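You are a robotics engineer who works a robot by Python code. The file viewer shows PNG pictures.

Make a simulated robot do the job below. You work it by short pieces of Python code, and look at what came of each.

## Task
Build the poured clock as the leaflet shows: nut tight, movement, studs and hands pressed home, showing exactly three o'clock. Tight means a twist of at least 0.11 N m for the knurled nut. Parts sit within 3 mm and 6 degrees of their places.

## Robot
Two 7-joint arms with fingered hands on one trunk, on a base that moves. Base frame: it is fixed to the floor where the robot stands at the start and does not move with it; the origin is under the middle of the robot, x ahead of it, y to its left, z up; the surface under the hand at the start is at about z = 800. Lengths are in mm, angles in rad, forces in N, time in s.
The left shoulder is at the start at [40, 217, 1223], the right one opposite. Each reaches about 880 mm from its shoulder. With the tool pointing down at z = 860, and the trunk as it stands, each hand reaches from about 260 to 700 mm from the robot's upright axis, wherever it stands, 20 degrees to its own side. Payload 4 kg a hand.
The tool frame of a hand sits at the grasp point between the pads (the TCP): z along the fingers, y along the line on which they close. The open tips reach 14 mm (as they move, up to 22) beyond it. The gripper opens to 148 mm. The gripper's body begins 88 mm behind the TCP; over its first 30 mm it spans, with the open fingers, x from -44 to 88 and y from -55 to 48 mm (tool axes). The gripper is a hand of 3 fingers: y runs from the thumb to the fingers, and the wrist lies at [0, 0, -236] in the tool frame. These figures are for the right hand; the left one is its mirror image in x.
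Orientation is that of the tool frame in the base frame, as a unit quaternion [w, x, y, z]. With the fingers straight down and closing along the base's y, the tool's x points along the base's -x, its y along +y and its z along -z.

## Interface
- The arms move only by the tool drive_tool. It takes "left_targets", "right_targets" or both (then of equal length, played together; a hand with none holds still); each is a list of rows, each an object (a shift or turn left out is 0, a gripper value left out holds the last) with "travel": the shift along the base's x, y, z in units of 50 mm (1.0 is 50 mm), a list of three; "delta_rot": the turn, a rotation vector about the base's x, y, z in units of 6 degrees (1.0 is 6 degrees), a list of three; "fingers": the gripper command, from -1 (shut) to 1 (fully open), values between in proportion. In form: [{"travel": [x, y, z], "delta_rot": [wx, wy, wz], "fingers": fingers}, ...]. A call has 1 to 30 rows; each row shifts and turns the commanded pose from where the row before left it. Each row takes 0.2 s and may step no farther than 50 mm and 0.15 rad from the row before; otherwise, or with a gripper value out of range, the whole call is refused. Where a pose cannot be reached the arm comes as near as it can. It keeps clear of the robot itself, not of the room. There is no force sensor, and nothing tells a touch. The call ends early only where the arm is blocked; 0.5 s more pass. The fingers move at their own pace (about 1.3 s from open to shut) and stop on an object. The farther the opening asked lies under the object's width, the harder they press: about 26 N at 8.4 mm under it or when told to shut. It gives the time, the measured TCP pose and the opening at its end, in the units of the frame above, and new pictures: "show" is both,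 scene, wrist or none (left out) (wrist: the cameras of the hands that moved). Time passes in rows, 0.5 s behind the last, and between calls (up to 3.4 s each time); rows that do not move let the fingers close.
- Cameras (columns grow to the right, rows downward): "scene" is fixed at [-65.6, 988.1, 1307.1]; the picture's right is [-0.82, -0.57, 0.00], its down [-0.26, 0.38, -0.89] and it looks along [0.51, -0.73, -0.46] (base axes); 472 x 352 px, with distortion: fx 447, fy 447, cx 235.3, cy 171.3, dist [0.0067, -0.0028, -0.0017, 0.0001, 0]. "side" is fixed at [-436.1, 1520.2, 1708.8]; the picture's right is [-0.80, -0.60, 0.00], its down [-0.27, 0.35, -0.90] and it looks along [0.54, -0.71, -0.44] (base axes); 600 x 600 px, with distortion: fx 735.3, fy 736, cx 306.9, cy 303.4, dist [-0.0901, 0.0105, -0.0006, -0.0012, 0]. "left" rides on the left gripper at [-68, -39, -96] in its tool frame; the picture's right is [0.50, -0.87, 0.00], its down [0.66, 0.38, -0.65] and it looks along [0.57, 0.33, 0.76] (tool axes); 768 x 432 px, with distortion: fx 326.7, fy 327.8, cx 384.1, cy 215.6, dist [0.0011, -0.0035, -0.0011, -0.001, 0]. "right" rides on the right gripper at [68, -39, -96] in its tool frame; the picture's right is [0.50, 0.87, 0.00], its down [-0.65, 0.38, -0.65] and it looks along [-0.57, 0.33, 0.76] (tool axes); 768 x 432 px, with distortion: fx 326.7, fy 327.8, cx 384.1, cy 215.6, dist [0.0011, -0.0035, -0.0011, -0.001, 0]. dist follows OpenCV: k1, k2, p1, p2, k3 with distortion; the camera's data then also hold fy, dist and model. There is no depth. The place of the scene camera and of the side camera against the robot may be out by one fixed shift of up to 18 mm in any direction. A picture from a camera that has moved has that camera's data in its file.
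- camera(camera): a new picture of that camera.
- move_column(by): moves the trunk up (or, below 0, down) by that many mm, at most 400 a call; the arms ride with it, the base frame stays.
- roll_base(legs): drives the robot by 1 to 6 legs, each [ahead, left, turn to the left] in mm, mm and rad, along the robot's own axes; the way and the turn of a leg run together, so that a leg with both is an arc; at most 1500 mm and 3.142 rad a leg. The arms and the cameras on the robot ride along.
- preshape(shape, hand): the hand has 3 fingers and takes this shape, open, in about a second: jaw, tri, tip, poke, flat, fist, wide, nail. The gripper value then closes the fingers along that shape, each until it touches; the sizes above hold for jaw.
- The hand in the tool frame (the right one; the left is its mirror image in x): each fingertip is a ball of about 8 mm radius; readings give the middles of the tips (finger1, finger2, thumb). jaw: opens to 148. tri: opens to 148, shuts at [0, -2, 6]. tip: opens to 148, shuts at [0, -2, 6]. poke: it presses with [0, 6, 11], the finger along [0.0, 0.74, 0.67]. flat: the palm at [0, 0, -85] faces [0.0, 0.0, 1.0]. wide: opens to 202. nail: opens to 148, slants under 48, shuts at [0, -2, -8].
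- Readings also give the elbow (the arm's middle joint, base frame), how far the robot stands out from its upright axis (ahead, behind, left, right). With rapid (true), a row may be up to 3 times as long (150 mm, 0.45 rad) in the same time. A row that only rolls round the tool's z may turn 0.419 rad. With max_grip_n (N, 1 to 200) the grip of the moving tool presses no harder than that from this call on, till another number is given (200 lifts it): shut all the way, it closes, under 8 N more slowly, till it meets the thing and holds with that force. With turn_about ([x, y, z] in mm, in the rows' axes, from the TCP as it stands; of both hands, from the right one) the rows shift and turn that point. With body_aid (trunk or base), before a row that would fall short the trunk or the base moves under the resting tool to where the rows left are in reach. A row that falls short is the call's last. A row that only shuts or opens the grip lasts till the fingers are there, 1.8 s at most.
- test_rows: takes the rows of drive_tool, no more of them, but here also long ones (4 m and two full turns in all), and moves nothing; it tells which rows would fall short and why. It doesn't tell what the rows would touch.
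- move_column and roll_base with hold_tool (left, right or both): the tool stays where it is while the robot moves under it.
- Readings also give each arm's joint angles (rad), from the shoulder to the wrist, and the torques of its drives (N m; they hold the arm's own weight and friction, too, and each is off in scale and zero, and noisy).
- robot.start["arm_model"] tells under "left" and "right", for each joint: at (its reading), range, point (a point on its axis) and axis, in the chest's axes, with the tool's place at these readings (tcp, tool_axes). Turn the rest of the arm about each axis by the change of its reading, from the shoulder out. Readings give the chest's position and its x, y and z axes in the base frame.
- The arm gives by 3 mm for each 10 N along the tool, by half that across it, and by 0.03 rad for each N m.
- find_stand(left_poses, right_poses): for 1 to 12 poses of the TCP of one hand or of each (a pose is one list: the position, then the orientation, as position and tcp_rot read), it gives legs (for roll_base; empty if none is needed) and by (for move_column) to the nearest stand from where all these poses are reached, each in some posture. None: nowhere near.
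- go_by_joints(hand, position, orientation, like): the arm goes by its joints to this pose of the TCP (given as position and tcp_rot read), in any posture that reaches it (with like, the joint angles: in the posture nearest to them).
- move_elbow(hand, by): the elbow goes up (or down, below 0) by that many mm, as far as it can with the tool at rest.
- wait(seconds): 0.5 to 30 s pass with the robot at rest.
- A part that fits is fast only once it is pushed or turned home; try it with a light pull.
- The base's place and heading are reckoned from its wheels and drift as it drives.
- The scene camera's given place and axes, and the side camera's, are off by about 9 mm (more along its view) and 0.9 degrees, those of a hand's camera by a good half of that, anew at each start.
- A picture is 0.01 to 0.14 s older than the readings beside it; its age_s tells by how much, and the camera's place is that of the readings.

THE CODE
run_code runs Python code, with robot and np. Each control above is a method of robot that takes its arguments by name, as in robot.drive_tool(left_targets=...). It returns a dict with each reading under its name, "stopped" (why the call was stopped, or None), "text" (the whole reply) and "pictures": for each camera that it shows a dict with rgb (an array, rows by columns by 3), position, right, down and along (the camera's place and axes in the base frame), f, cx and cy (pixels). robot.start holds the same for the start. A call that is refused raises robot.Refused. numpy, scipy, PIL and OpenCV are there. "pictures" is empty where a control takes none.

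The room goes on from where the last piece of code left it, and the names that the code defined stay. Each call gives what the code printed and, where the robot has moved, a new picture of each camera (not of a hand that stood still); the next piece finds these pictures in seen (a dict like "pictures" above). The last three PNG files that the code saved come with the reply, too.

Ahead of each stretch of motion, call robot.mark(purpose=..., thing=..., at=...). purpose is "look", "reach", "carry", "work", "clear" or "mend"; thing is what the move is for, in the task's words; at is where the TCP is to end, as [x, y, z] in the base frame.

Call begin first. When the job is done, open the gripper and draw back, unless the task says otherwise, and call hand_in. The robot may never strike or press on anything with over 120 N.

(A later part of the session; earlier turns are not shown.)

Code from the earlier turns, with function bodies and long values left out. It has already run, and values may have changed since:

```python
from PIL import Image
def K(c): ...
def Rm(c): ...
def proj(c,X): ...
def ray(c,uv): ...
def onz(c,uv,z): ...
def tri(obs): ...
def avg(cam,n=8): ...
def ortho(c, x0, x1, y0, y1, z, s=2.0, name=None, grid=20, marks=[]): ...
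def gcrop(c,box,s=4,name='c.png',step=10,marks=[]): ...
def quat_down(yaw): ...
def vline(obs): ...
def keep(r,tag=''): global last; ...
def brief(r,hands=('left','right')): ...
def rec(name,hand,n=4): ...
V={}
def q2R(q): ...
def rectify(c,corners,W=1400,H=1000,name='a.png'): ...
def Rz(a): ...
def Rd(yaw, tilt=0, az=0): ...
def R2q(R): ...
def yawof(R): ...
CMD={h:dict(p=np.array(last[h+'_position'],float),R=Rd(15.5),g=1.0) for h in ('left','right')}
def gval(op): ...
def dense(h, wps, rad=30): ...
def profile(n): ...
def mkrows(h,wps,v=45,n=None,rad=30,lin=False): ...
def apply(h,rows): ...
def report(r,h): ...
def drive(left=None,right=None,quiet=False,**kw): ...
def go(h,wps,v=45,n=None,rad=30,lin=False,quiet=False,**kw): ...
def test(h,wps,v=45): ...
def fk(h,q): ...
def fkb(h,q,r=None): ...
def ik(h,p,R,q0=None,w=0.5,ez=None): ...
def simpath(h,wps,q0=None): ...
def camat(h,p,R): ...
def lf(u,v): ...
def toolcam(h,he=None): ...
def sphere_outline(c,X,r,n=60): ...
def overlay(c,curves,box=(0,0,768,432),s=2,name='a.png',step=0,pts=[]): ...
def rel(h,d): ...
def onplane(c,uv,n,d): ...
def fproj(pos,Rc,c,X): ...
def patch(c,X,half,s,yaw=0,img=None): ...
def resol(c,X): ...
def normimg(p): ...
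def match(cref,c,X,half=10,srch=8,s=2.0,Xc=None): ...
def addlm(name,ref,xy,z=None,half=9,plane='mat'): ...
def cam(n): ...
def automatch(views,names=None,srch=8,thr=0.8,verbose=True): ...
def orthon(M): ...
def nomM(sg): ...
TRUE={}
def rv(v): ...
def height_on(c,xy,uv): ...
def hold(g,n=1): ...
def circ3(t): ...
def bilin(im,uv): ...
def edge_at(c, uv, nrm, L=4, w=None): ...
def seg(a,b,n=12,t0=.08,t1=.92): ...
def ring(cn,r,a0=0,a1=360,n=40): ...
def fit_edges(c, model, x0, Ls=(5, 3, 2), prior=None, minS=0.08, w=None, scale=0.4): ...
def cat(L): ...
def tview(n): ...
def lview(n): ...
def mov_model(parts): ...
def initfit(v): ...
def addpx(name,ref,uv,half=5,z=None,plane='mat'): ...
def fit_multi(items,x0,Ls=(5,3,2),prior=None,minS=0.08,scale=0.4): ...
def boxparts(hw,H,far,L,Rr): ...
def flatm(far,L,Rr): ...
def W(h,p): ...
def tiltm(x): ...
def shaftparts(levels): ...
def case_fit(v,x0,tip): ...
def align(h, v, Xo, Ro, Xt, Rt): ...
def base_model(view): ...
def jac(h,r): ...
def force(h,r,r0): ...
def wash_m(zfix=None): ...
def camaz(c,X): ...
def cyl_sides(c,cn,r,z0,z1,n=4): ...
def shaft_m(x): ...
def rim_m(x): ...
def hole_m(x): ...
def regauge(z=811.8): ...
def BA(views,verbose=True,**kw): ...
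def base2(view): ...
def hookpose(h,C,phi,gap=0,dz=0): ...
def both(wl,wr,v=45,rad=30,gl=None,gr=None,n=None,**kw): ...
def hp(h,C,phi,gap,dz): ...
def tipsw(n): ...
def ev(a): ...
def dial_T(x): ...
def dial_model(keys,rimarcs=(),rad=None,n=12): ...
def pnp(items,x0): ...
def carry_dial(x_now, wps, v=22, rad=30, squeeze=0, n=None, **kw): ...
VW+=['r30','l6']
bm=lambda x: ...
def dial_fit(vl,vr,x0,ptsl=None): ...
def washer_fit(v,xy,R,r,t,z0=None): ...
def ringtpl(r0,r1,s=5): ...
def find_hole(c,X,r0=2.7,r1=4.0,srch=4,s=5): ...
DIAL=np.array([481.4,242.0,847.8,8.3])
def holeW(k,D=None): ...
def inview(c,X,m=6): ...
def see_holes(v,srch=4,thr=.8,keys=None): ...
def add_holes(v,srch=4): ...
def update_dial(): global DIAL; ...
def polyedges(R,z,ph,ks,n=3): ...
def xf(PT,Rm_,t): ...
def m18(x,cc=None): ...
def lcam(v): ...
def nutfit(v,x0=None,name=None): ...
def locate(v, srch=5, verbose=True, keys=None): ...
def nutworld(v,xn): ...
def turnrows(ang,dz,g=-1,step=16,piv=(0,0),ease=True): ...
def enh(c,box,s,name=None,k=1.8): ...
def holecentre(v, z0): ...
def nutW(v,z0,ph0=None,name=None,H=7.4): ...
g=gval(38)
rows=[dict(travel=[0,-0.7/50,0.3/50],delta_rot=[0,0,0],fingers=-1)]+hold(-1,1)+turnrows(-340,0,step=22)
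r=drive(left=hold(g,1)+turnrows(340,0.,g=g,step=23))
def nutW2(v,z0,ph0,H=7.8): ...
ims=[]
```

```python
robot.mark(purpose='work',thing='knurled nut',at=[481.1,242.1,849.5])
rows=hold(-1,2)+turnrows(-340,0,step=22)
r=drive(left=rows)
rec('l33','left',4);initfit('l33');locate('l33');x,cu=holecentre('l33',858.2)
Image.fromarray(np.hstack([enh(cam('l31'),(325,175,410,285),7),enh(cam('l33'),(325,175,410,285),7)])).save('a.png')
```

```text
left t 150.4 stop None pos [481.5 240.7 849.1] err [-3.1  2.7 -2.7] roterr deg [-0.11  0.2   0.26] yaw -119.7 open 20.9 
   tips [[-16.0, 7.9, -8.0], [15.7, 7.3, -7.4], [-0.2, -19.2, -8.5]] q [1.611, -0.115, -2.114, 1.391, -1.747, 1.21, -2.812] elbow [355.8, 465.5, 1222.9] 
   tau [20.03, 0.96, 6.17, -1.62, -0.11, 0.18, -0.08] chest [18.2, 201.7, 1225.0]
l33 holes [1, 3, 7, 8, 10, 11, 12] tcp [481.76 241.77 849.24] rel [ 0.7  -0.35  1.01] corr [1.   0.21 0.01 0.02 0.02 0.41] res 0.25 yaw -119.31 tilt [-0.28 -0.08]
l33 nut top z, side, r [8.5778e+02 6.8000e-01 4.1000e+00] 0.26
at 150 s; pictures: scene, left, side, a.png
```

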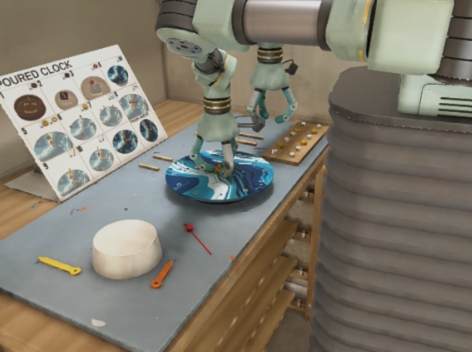

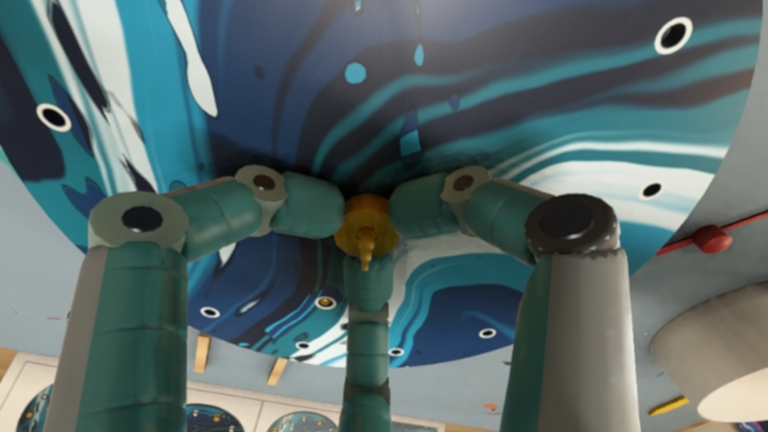

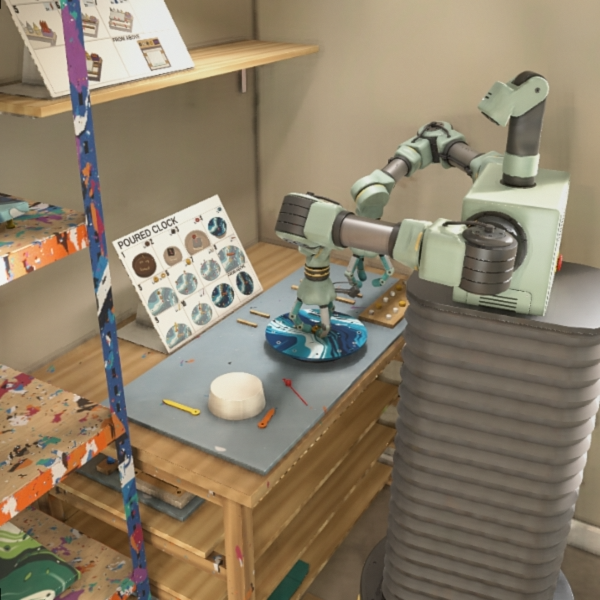

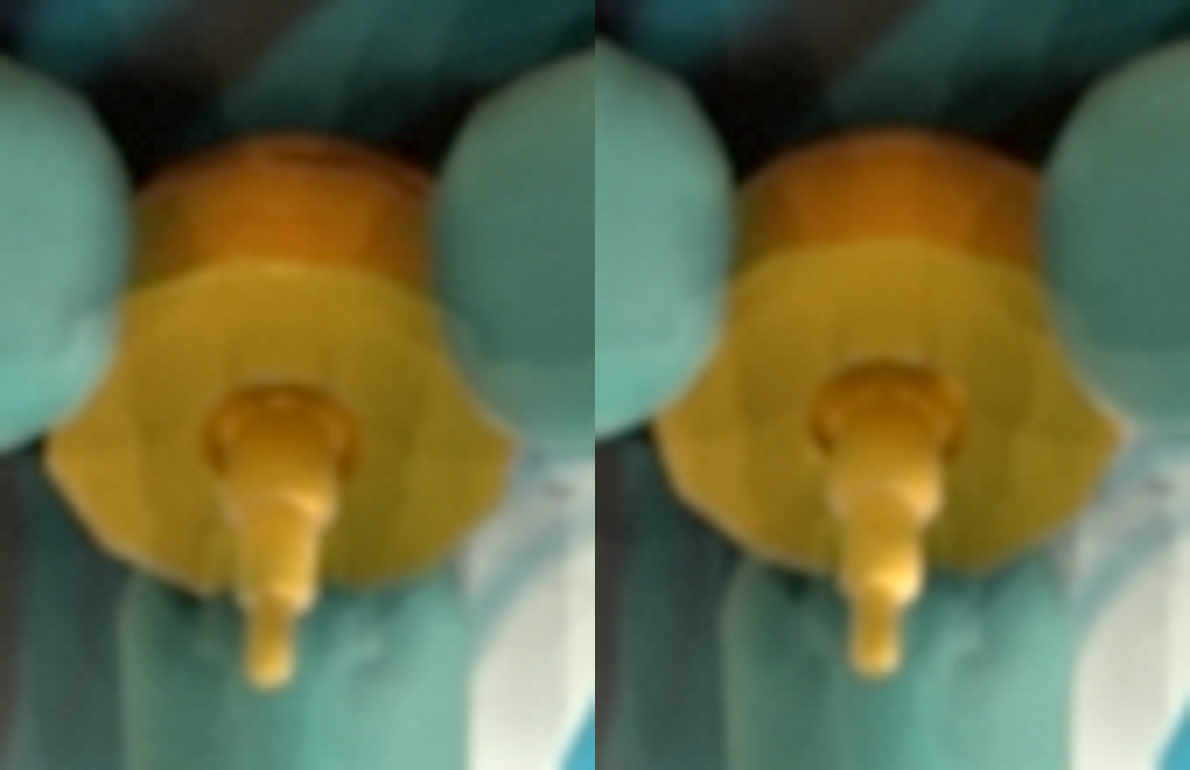

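```python
robot.mark(purpose='reach',thing='knurled nut',at=[481.1,242.1,849.5])
r=drive(left=hold(g,1)+turnrows(340,0.,g=g,step=23));rfree=r
rec('l34','left',4);initfit('l34');locate('l34');x,im=nutW2('l34',858.2,188)
Image.fromarray(np.clip(im*1.8,0,255).astype(np.uint8)).save('b.png')
robot.mark(purpose='work',thing='knurled nut',at=[481.1,242.1,849.5])
def nutphase(v,ph0):
    c=cam(v);az=camaz(c,DIAL[:3]);best=None
    for ph in (az-10,az,az+10):
        def m(x): return xf(cat([polyedges(12.7,0,x[3],[3,4,7,8],5),polyedges(12.7,0,x[3],[-1,0],5)]),np.eye(3),np.array([DIAL[0]+x[0],DIAL[1]+x[1],x[2]]))
        x,i=fit_multi([(c,m)],[0,-.4,858,ph],Ls=(2,1.5,1),prior=[1,1,1,10],minS=.02)
        if best is None or i['med']<best[0]: best=(i['med'],(x[3]-yawof(TRUE[v][1]))%30)
    return best
pre=hold(-1,2);k=35
for s_ in range(7):
    r=drive(left=pre+turnrows(-45,0,step=15,ease=False),max_grip_n=7,quiet=True);pre=[]
    v='l%d'%k;k+=1;rec(v,'left',2);initfit(v);y0=yawof(TRUE[v][1]);o=locate(v,verbose=False)
    dy=None if o is None else (yawof(o[1])-y0+180)%360-180
    print(v,'cmd yaw %.0f'%yawof(CMD['left']['R']),'read %.2f'%yawof(q2R(r['left_tcp_rot'])),'dial turn',dy,'tau7',r['left_joint torques'][6],'phase',None if o is None else np.round(nutphase(v,0),2),'rel',None if o is None else (o[0]-DIAL[:3]).round(2),r['left_fingertips'])
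    if dy is None or abs(dy-.3)>.8 or r['left_joint torques'][6]<-.165: break
enh(cam(v),(325,175,410,285),7,'a.png')
```

```text
left t 155.3 stop None pos [481.7 242.5 850.1] err [-2.9  4.5 -1.7] roterr deg [ 0.29 -0.14  0.35] yaw -139.7 open 36.6 
   tips [[-22.5, 13.3, -7.9], [23.6, 12.6, -8.0], [0.4, -28.1, -7.7]] q [1.232, -0.012, -1.538, 1.4, -2.508, 1.866, 2.82] elbow [331.5, 492.4, 1104.3] 
   tau [17.64, -2.29, 6.43, 1.77, 0.11, -0.12, -0.09] chest [17.8, 202.3, 1225.6]
l34 holes [1, 2, 4, 8, 11] tcp [481.98 243.53 849.71] rel [0.92 1.4  1.47] corr [ 1.13 -0.13 -0.33 -0.16  0.08  0.25] res 0.16 yaw -139.37 tilt [0.03 0.08]
l34 R side ztop phase H r [12.71, 0.6, 858.34, 187.22, 9.16, 4.23] 0.35 bottom 849.18
l35 cmd yaw 175 read 175.41 dial turn 0.18212502613573633 tau7 -0.12 phase [ 0.17 16.47] rel [ 1.15 -0.59  1.31] [[-15.1, 8.6, -8.5], [14.7, 7.8, -8.4], [0.4, -18.9, -8.8]]
l36 cmd yaw 130 read 130.20 dial turn 0.3407902247355423 tau7 -0.11 phase [ 0.28 14.19] rel [ 0.32 -1.26  0.88] [[-15.1, 8.6, -8.5], [14.5, 9.0, -7.7], [0.4, -18.9, -8.8]]
l37 cmd yaw 85 read 85.22 dial turn 0.442462207072424 tau7 -0.13 phase [ 0.09 15.45] rel [-0.42 -0.97  1.39] [[-15.1, 8.6, -8.5], [14.5, 9.0, -7.7], [0.4, -18.9, -8.8]]
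l38 cmd yaw 40 read 40.24 dial turn 0.34358474313353327 tau7 -0.12 phase [ 0.13 14.82] rel [-0.77 -0.32  1.45] [[-15.1, 8.6, -8.5], [14.5, 9.0, -7.7], [0.4, -18.9, -8.8]]
l39 cmd yaw -5 read -4.70 dial turn 0.8989615321362976 tau7 -0.12 phase [ 0.12 16.92] rel [-0.23 -0.07  2.06] [[-14.6, 8.5, -8.3], [14.3, 7.9, -8.5], [-0.6, -18.4, -9.2]]
l40 cmd yaw -50 read -49.69 dial turn 1.6225625063280802 tau7 -0.14 phase [ 0.2  13.99] rel [0.21 0.14 1.98] [[-14.6, 8.5, -8.3], [14.3, 7.9, -8.5], [-0.6, -18.4, -9.2]]
at 164 s; pictures: scene, left, side, b.png, a.png
```

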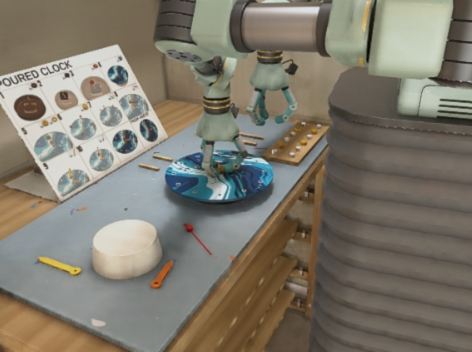

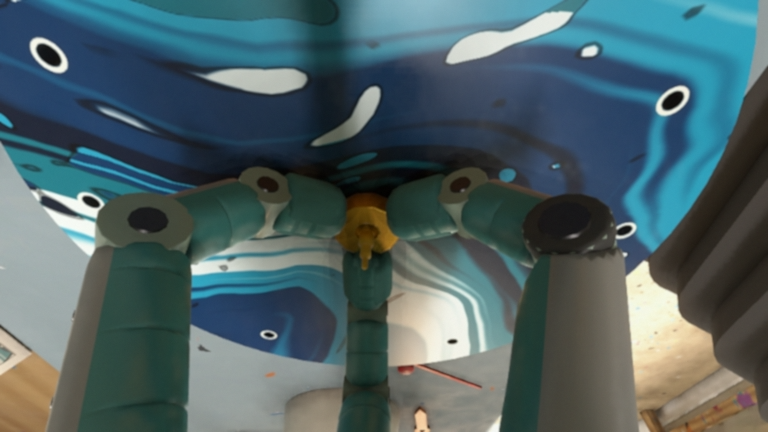

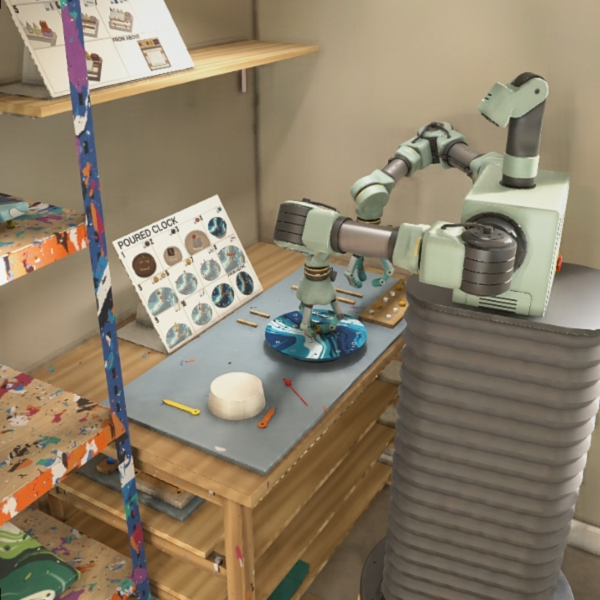

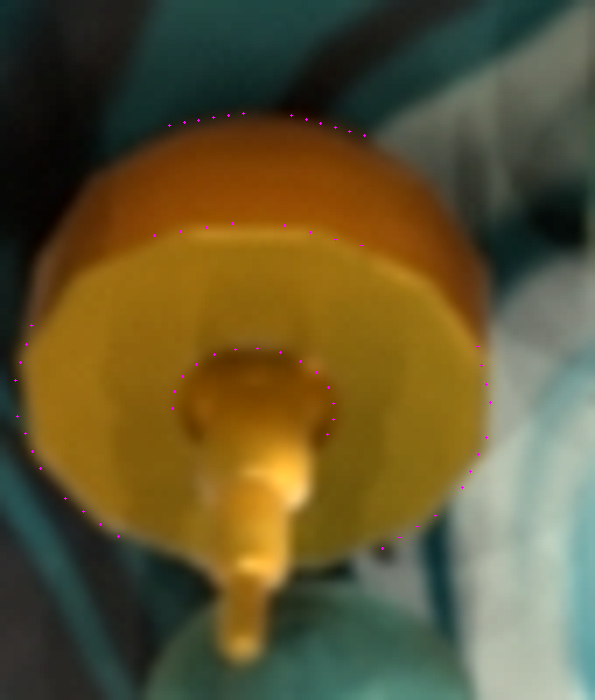

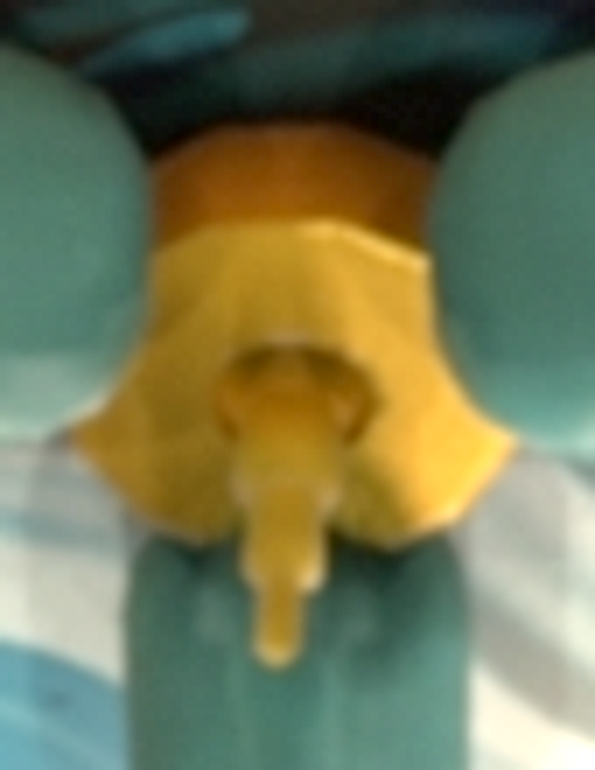

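```python
def dialturn(v,th0=None):
    # find dial rotation (world) from the view, using the arm's reading as hand yaw
    global DIAL
    D0=DIAL.copy();best=None
    for dth in (0,-3,-6,-9,-12,-15,-18,-21):
        DIAL=D0+[0,0,0,(th0 or 0)+dth];initfit(v);o=see_holes(v,4)
        if best is None or len(o)>best[0]: best=(len(o),(th0 or 0)+dth)
        if len(o)>=4: break
    DIAL=D0+[0,0,0,best[1]];initfit(v);y0=yawof(TRUE[v][1]);o=locate(v,verbose=False)
    if o is None: DIAL=D0;return None
    ph=nutphase(v,0);DIAL=D0
    return best[1]-((yawof(o[1])-y0+180)%360-180),(o[0]-DIAL[:3]).round(2),round(ph[1],1)
th=-1.6
def nutstep(ang,dz=0,grip=None,pre=[]):
    global k,th,r
    kw={} if grip is None else dict(max_grip_n=grip)
    r=drive(left=pre+turnrows(ang,dz,step=11,ease=False),quiet=True,**kw)
    v='l%d'%k;k+=1;rec(v,'left',3);o=dialturn(v,th)
    if o: th=o[0]
    print(v,'cmd yaw %.0f'%yawof(CMD['left']['R']),'read %.2f'%yawof(q2R(r['left_tcp_rot'])),'dial turn, rel, phase',o,'tau',r['left_joint torques'],r['left_fingertips'],r['left_opening'])
    return v
v=nutstep(-21,-1.0,grip=12)
enh(cam(v),(325,175,410,285),7,'a.png')
```

```text
l41 cmd yaw -71 read -70.72 dial turn, rel, phase (np.float64(-1.6486166000392246), array([ 0.3 , -0.03,  1.77]), np.float64(18.3)) tau [16.28, -2.35, 6.44, 0.15, 0.61, -0.68, -0.2] [[-13.6, 8.1, -8.1], [14.9, 8.1, -8.9], [-0.6, -18.4, -9.2]] 19.0
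at 164 s; pictures: scene, left, side, a.png
```

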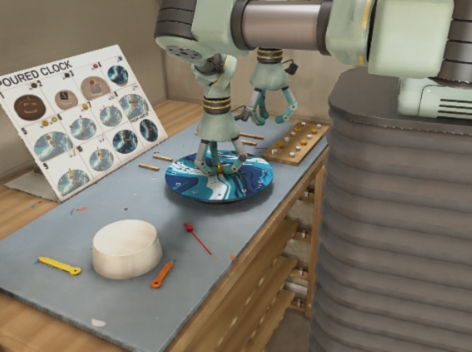

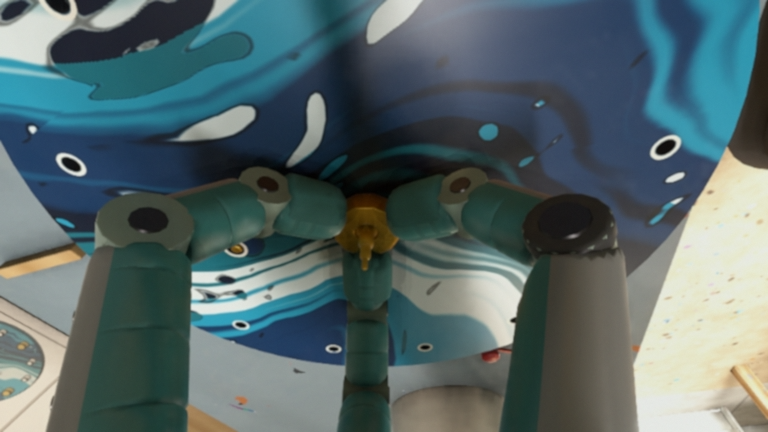

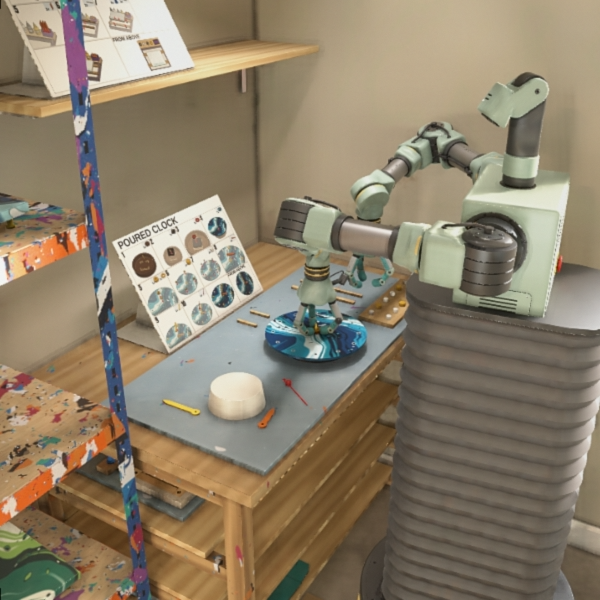

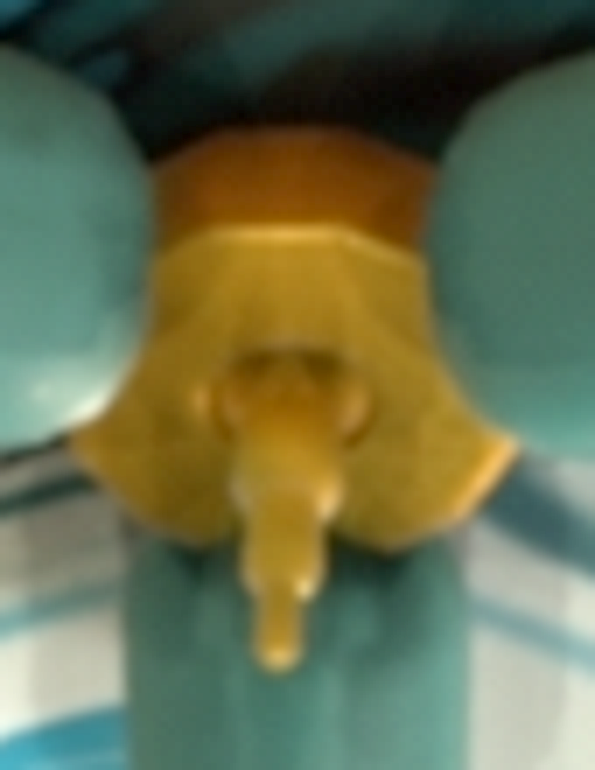

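```python
v=nutstep(-21,0)
enh(cam(v),(325,175,410,285),7,'a.png')
```

```text
l42 cmd yaw -92 read -91.46 dial turn, rel, phase (np.float64(-1.7160281690480361), array([ 0.83, -0.41,  1.78]), np.float64(21.7)) tau [16.67, -0.99, 5.45, -0.42, 0.32, -0.35, -0.24] [[-13.6, 8.1, -8.1], [14.9, 8.1, -8.9], [-0.6, -18.4, -9.2]] 19.2
at 165 s; pictures: scene, left, side, a.png
```

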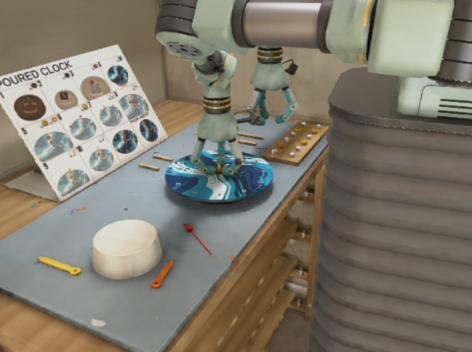

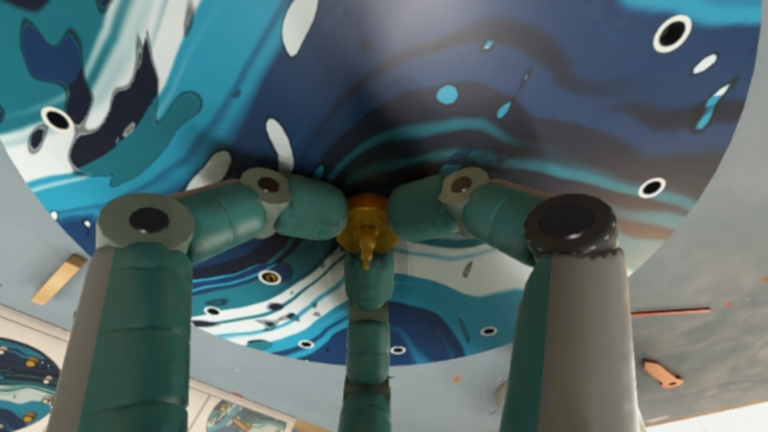

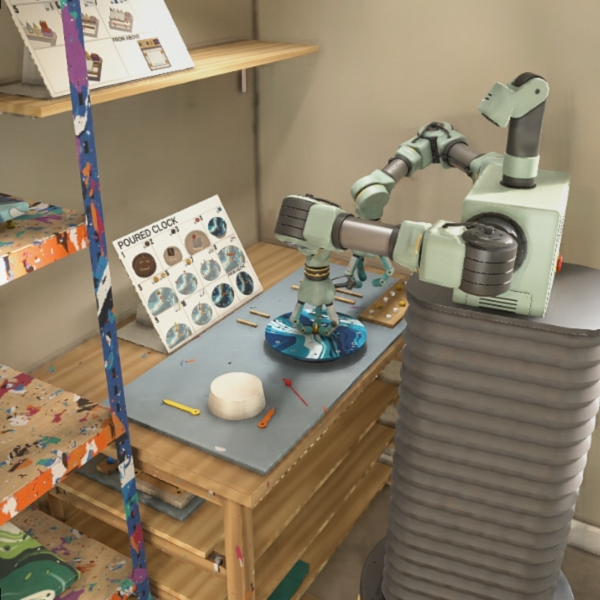

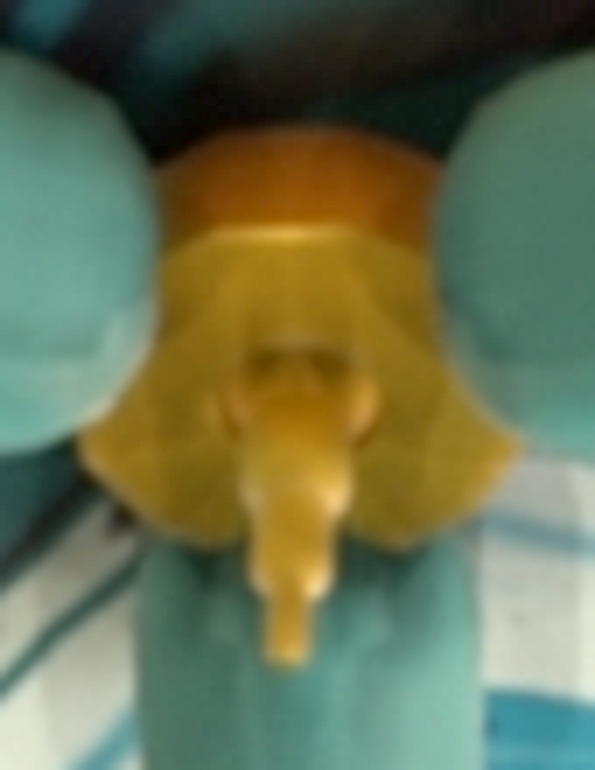

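```python
v=nutstep(-21,0)
enh(cam(v),(325,175,410,285),7,'a.png')
```

```text
l43 cmd yaw -113 read -112.59 dial turn, rel, phase (np.float64(-1.7263906148685977), array([ 0.93, -1.07,  1.79]), np.float64(24.1)) tau [16.88, -0.73, 5.38, -0.49, 0.2, -0.41, -0.28] [[-13.5, 8.6, -8.7], [15.3, 5.2, -8.4], [0.1, -18.4, -8.9]] 19.3
at 166 s; pictures: scene, left, side, a.png
```

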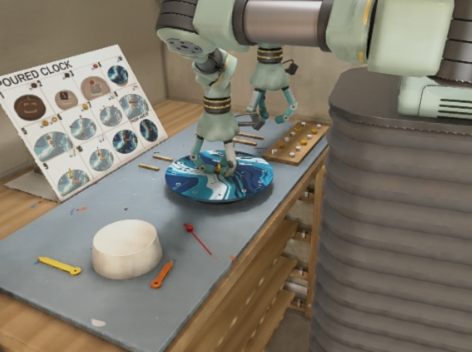

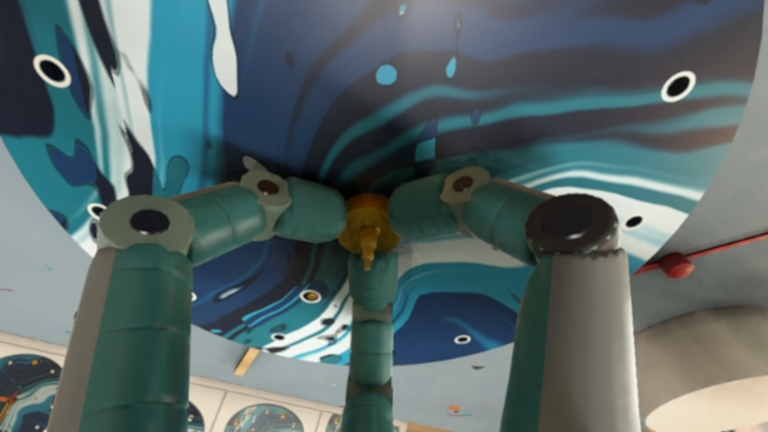

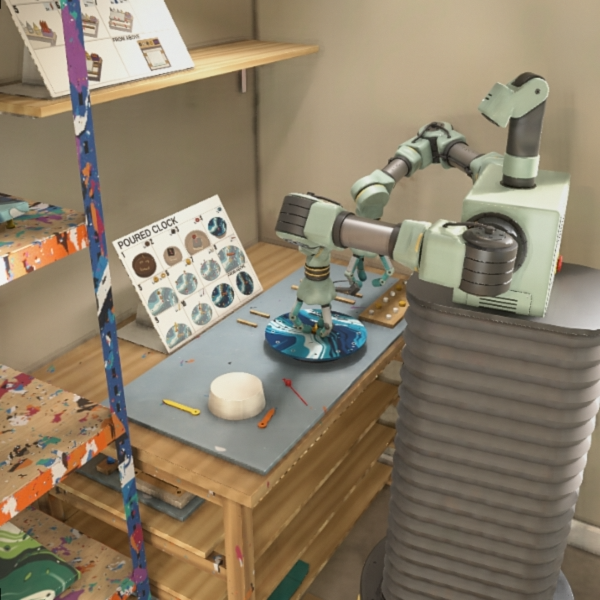

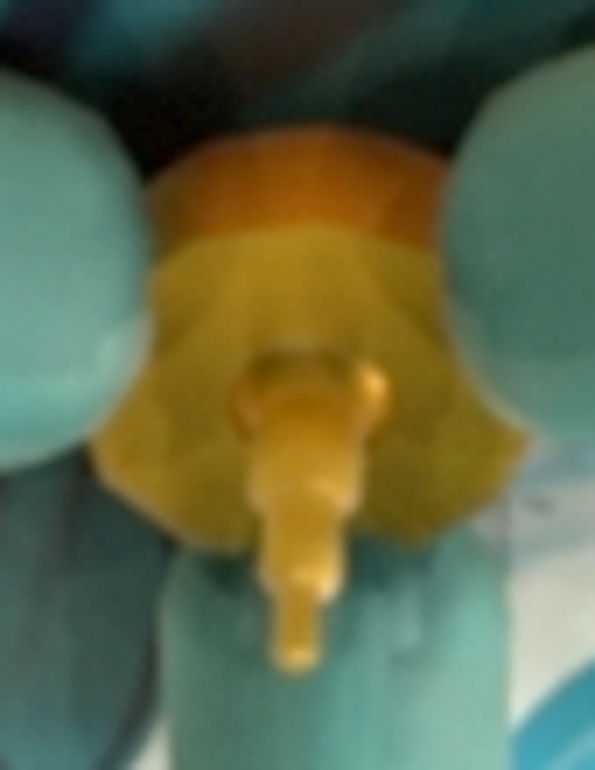

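```python
robot.mark(purpose='clear',thing='knurled nut',at=[385,510,915])
r=drive(left=hold(g,1),quiet=True)
rec('l44','left',4);print(dialturn('l44',th))
print(r['left_joint torques'],r['left_opening'])
wps=[(W('left',[481,242,908]),Rd(-110),g),(W('left',[385,510,915]),Rd(-71),g)]
r=go('left',wps,v=45,rad=25)
rec('l45','left',4);initfit('l45')
enh(cam('l44'),(325,175,410,285),7,'a.png')
Image.fromarray(V['l45']['rgb']).resize((1536,864),Image.BICUBIC).save('b.png')
```

```text
(np.float64(-1.6411516707294198), array([ 0.29, -0.81,  0.38]), np.float64(26.8))
[18.34, 1.09, 6.01, -0.99, 0.09, -0.03, -0.05] 36.5
left t 170.0 stop None pos [385.7 511.2 916.8] err [-3.1  4.8  0.8] roterr deg [-0.11 -0.35  0.12] yaw -70.9 open 37.5 
   tips [[-22.8, 14.1, -8.1], [23.3, 12.7, -8.8], [-0.3, -27.1, -8.0]] q [1.831, 0.656, -2.206, 2.0, -1.913, 1.225, -2.138] elbow [223.0, 707.8, 1289.0] 
   tau [16.64, -1.02, 5.9, -0.52, 0.09, -0.01, -0.09] chest [18.2, 203.8, 1227.3]
at 170 s; pictures: scene, left, side, a.png, b.png
```

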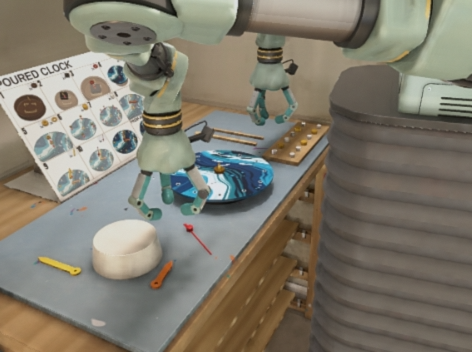

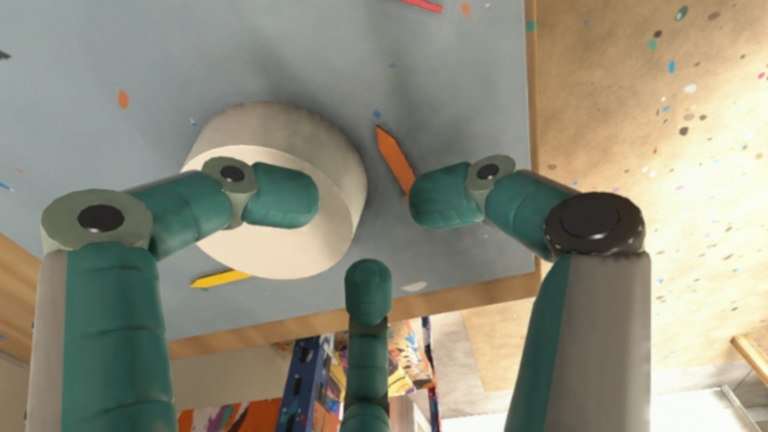

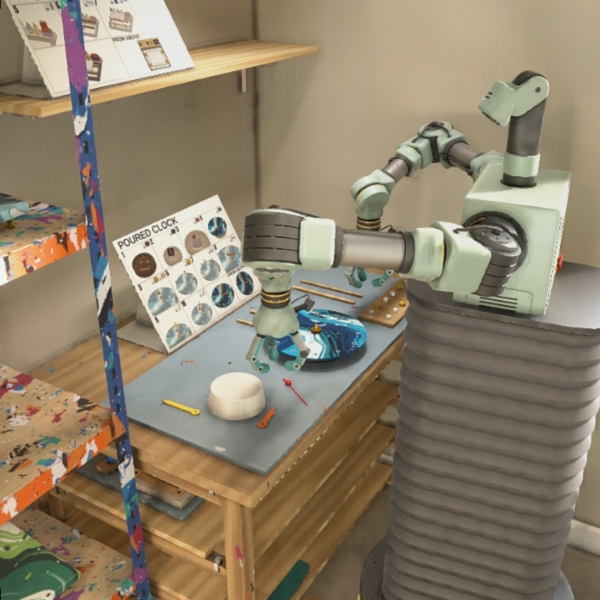

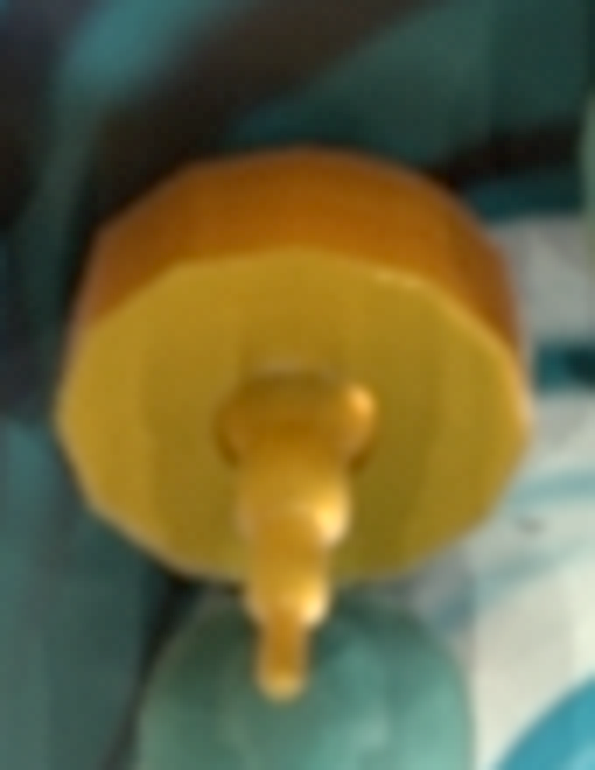

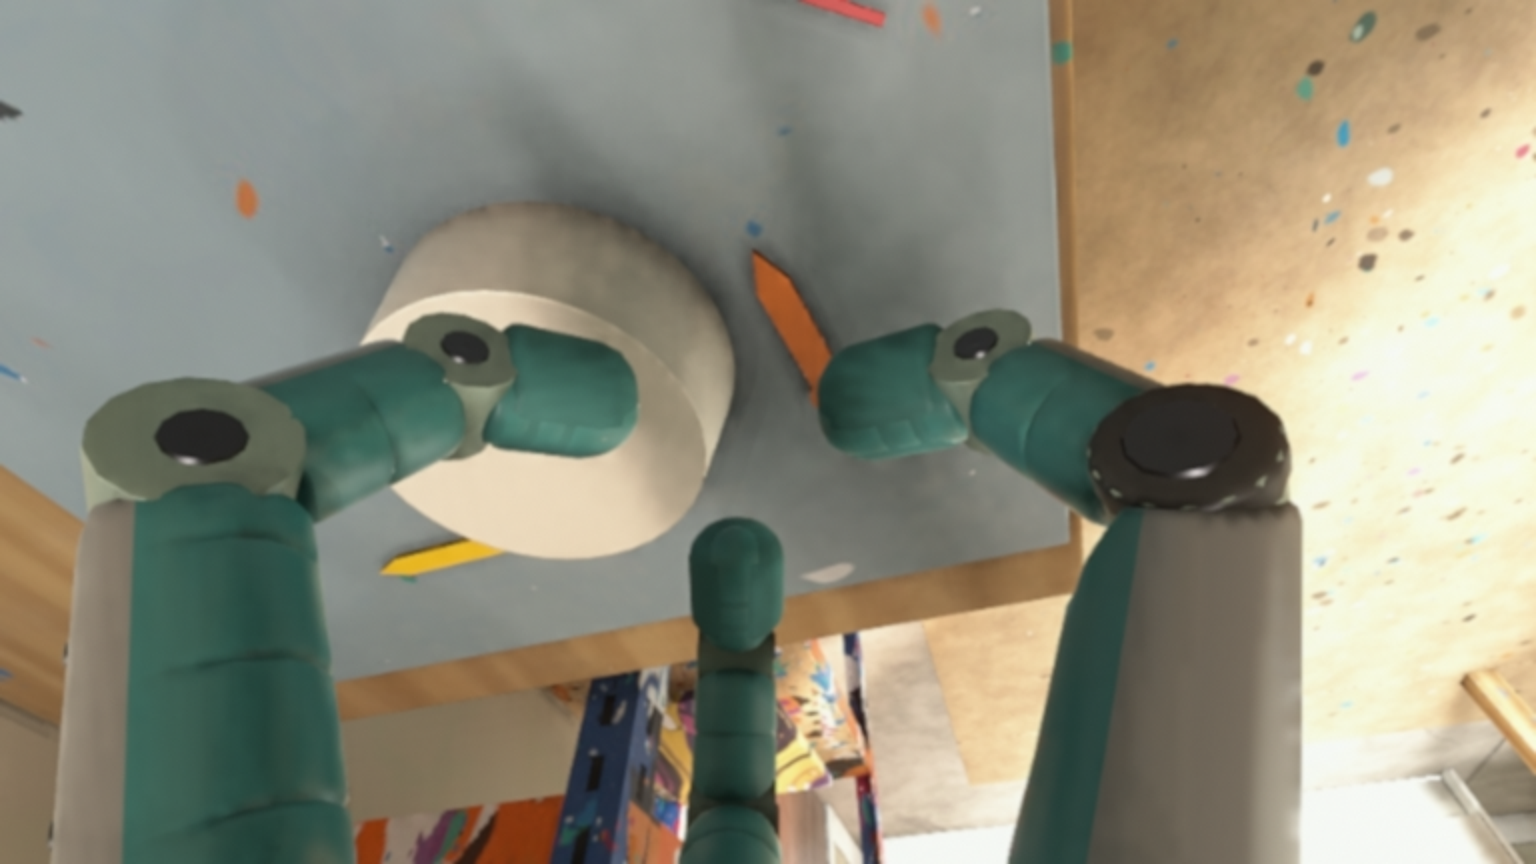

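```python
rec('r35','right',4);initfit('r35')
ST0={'F1':(465,43),'F2':(470,-4),'F3':(475,-50),'F4':(480,-97),'F5':(486,-143),'F6':(492,-190),'N1':(412,37),'N2':(418,-9),'N3':(423,-56),'N4':(429,-103),'N5':(434,-149),'N6':(440,-196)}
for v in VW+['r35']:
    c=cam(v);n=[s for s,p in ST0.items() if inview(c,np.array([*p,828.]),8)]
    if n: print(v,np.round(c['position']),n,'dist %.0f'%np.linalg.norm(c['position']-[450,-70,825]))
Image.fromarray(V['r35']['rgb']).resize((1536,864),Image.BICUBIC).save('a.png')
Image.fromarray(V['r0']['rgb']).resize((1536,864),Image.BICUBIC).save('b.png')
```

```text
sc0 [ -73.  982. 1317.] ['F1', 'F2', 'F3', 'F4', 'F5', 'F6', 'N1', 'N2', 'N3', 'N4', 'N5', 'N6'] dist 1273
sd0 [-453. 1518. 1715.] ['F1', 'F2', 'F3', 'F4', 'F5', 'F6', 'N1', 'N2', 'N3', 'N4', 'N5', 'N6'] dist 2032
r0 [ 303. -124. 1332.] ['F1', 'F2', 'F3', 'F4', 'F5', 'F6', 'N1', 'N2', 'N3', 'N4', 'N5', 'N6'] dist 530
r15 [ 609. -194.  984.] ['F1', 'F2', 'F3', 'F4', 'F5', 'N1', 'N2', 'N3'] dist 257
r16 [ 610. -193.  943.] ['F1', 'F2', 'F3', 'F4', 'N1'] dist 234
r17 [ 609. -195.  931.] ['F1', 'F2', 'F3', 'F4', 'N1'] dist 228
r18 [ 610. -194.  915.] ['F1', 'F2', 'F3'] dist 222
r19 [ 609. -195.  915.] ['F1', 'F2', 'F3'] dist 221
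r34 [ 438.  -13. 1027.] ['F1', 'N1'] dist 210
l13 [563. 248. 985.] ['F1', 'F2', 'N1', 'N2', 'N3'] dist 373
l14 [563. 252. 955.] ['F1', 'N1', 'N2'] dist 365
l15 [563. 251. 950.] ['F1', 'N1', 'N2'] dist 363
l16 [563. 251. 999.] ['F1', 'F2', 'N1', 'N2', 'N3'] dist 382
r35 [ 438.  -13. 1027.] ['F1', 'N1'] dist 210
at 170 s; pictures: a.png, b.png
```

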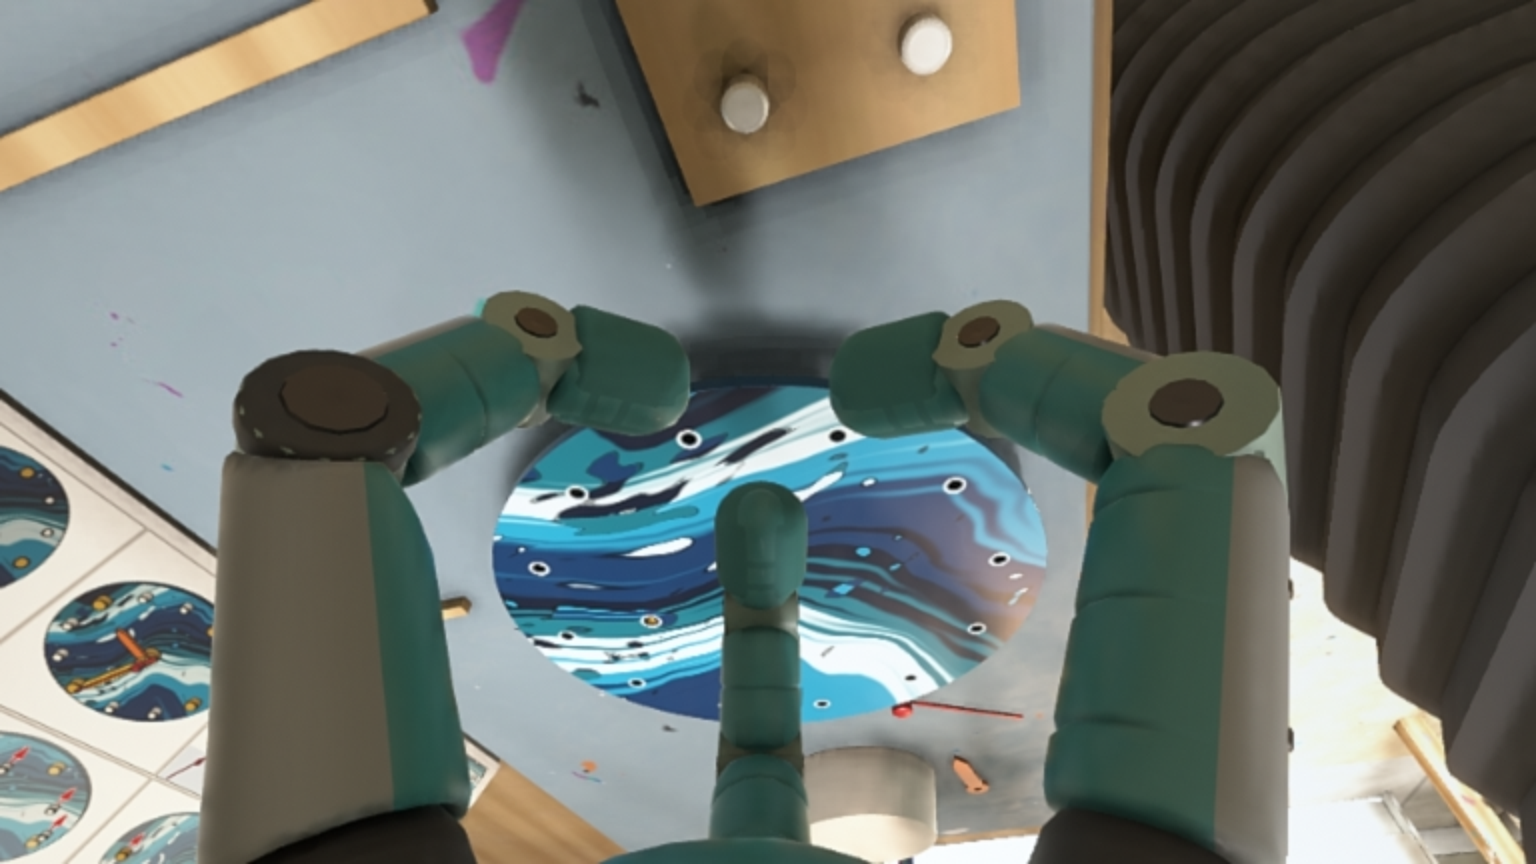

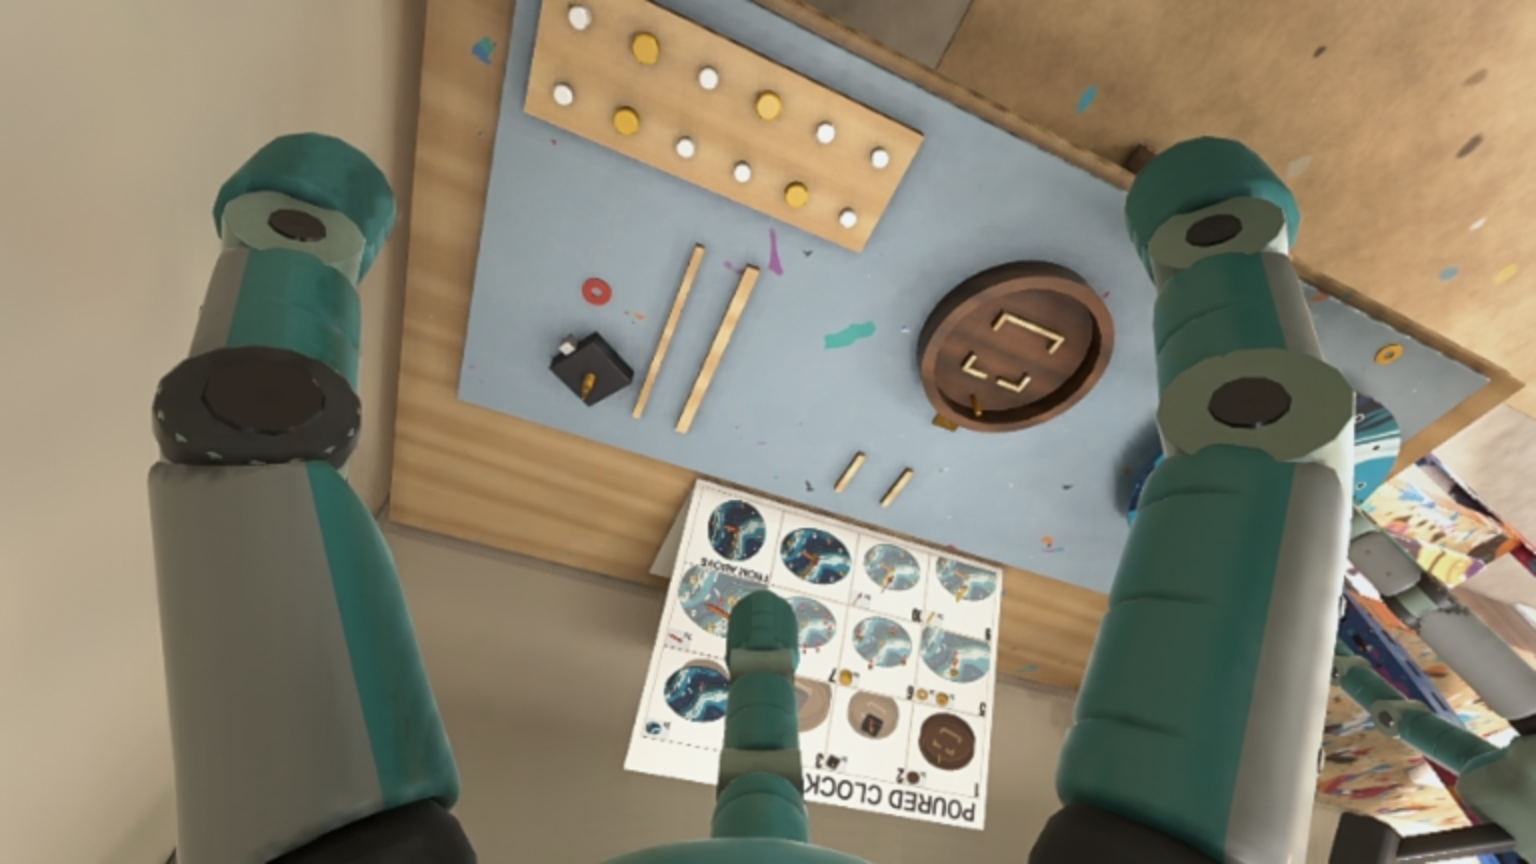

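```python
ims=[ortho(cam(v),370,530,-240,90,832,3,None,20) for v in ('r0','r15','l16','r34')]
Image.fromarray(np.vstack(ims[:2])).save('a.png');Image.fromarray(np.vstack(ims[2:])).save('b.png')
Image.fromarray(np.hstack([gcrop(V['r35'],(340,10,410,80),8,None,0),gcrop(V['r35'],(430,0,500,70),8,None,0)])).save('c.png')
```

```text
at 170 s; pictures: a.png, b.png, c.png
```

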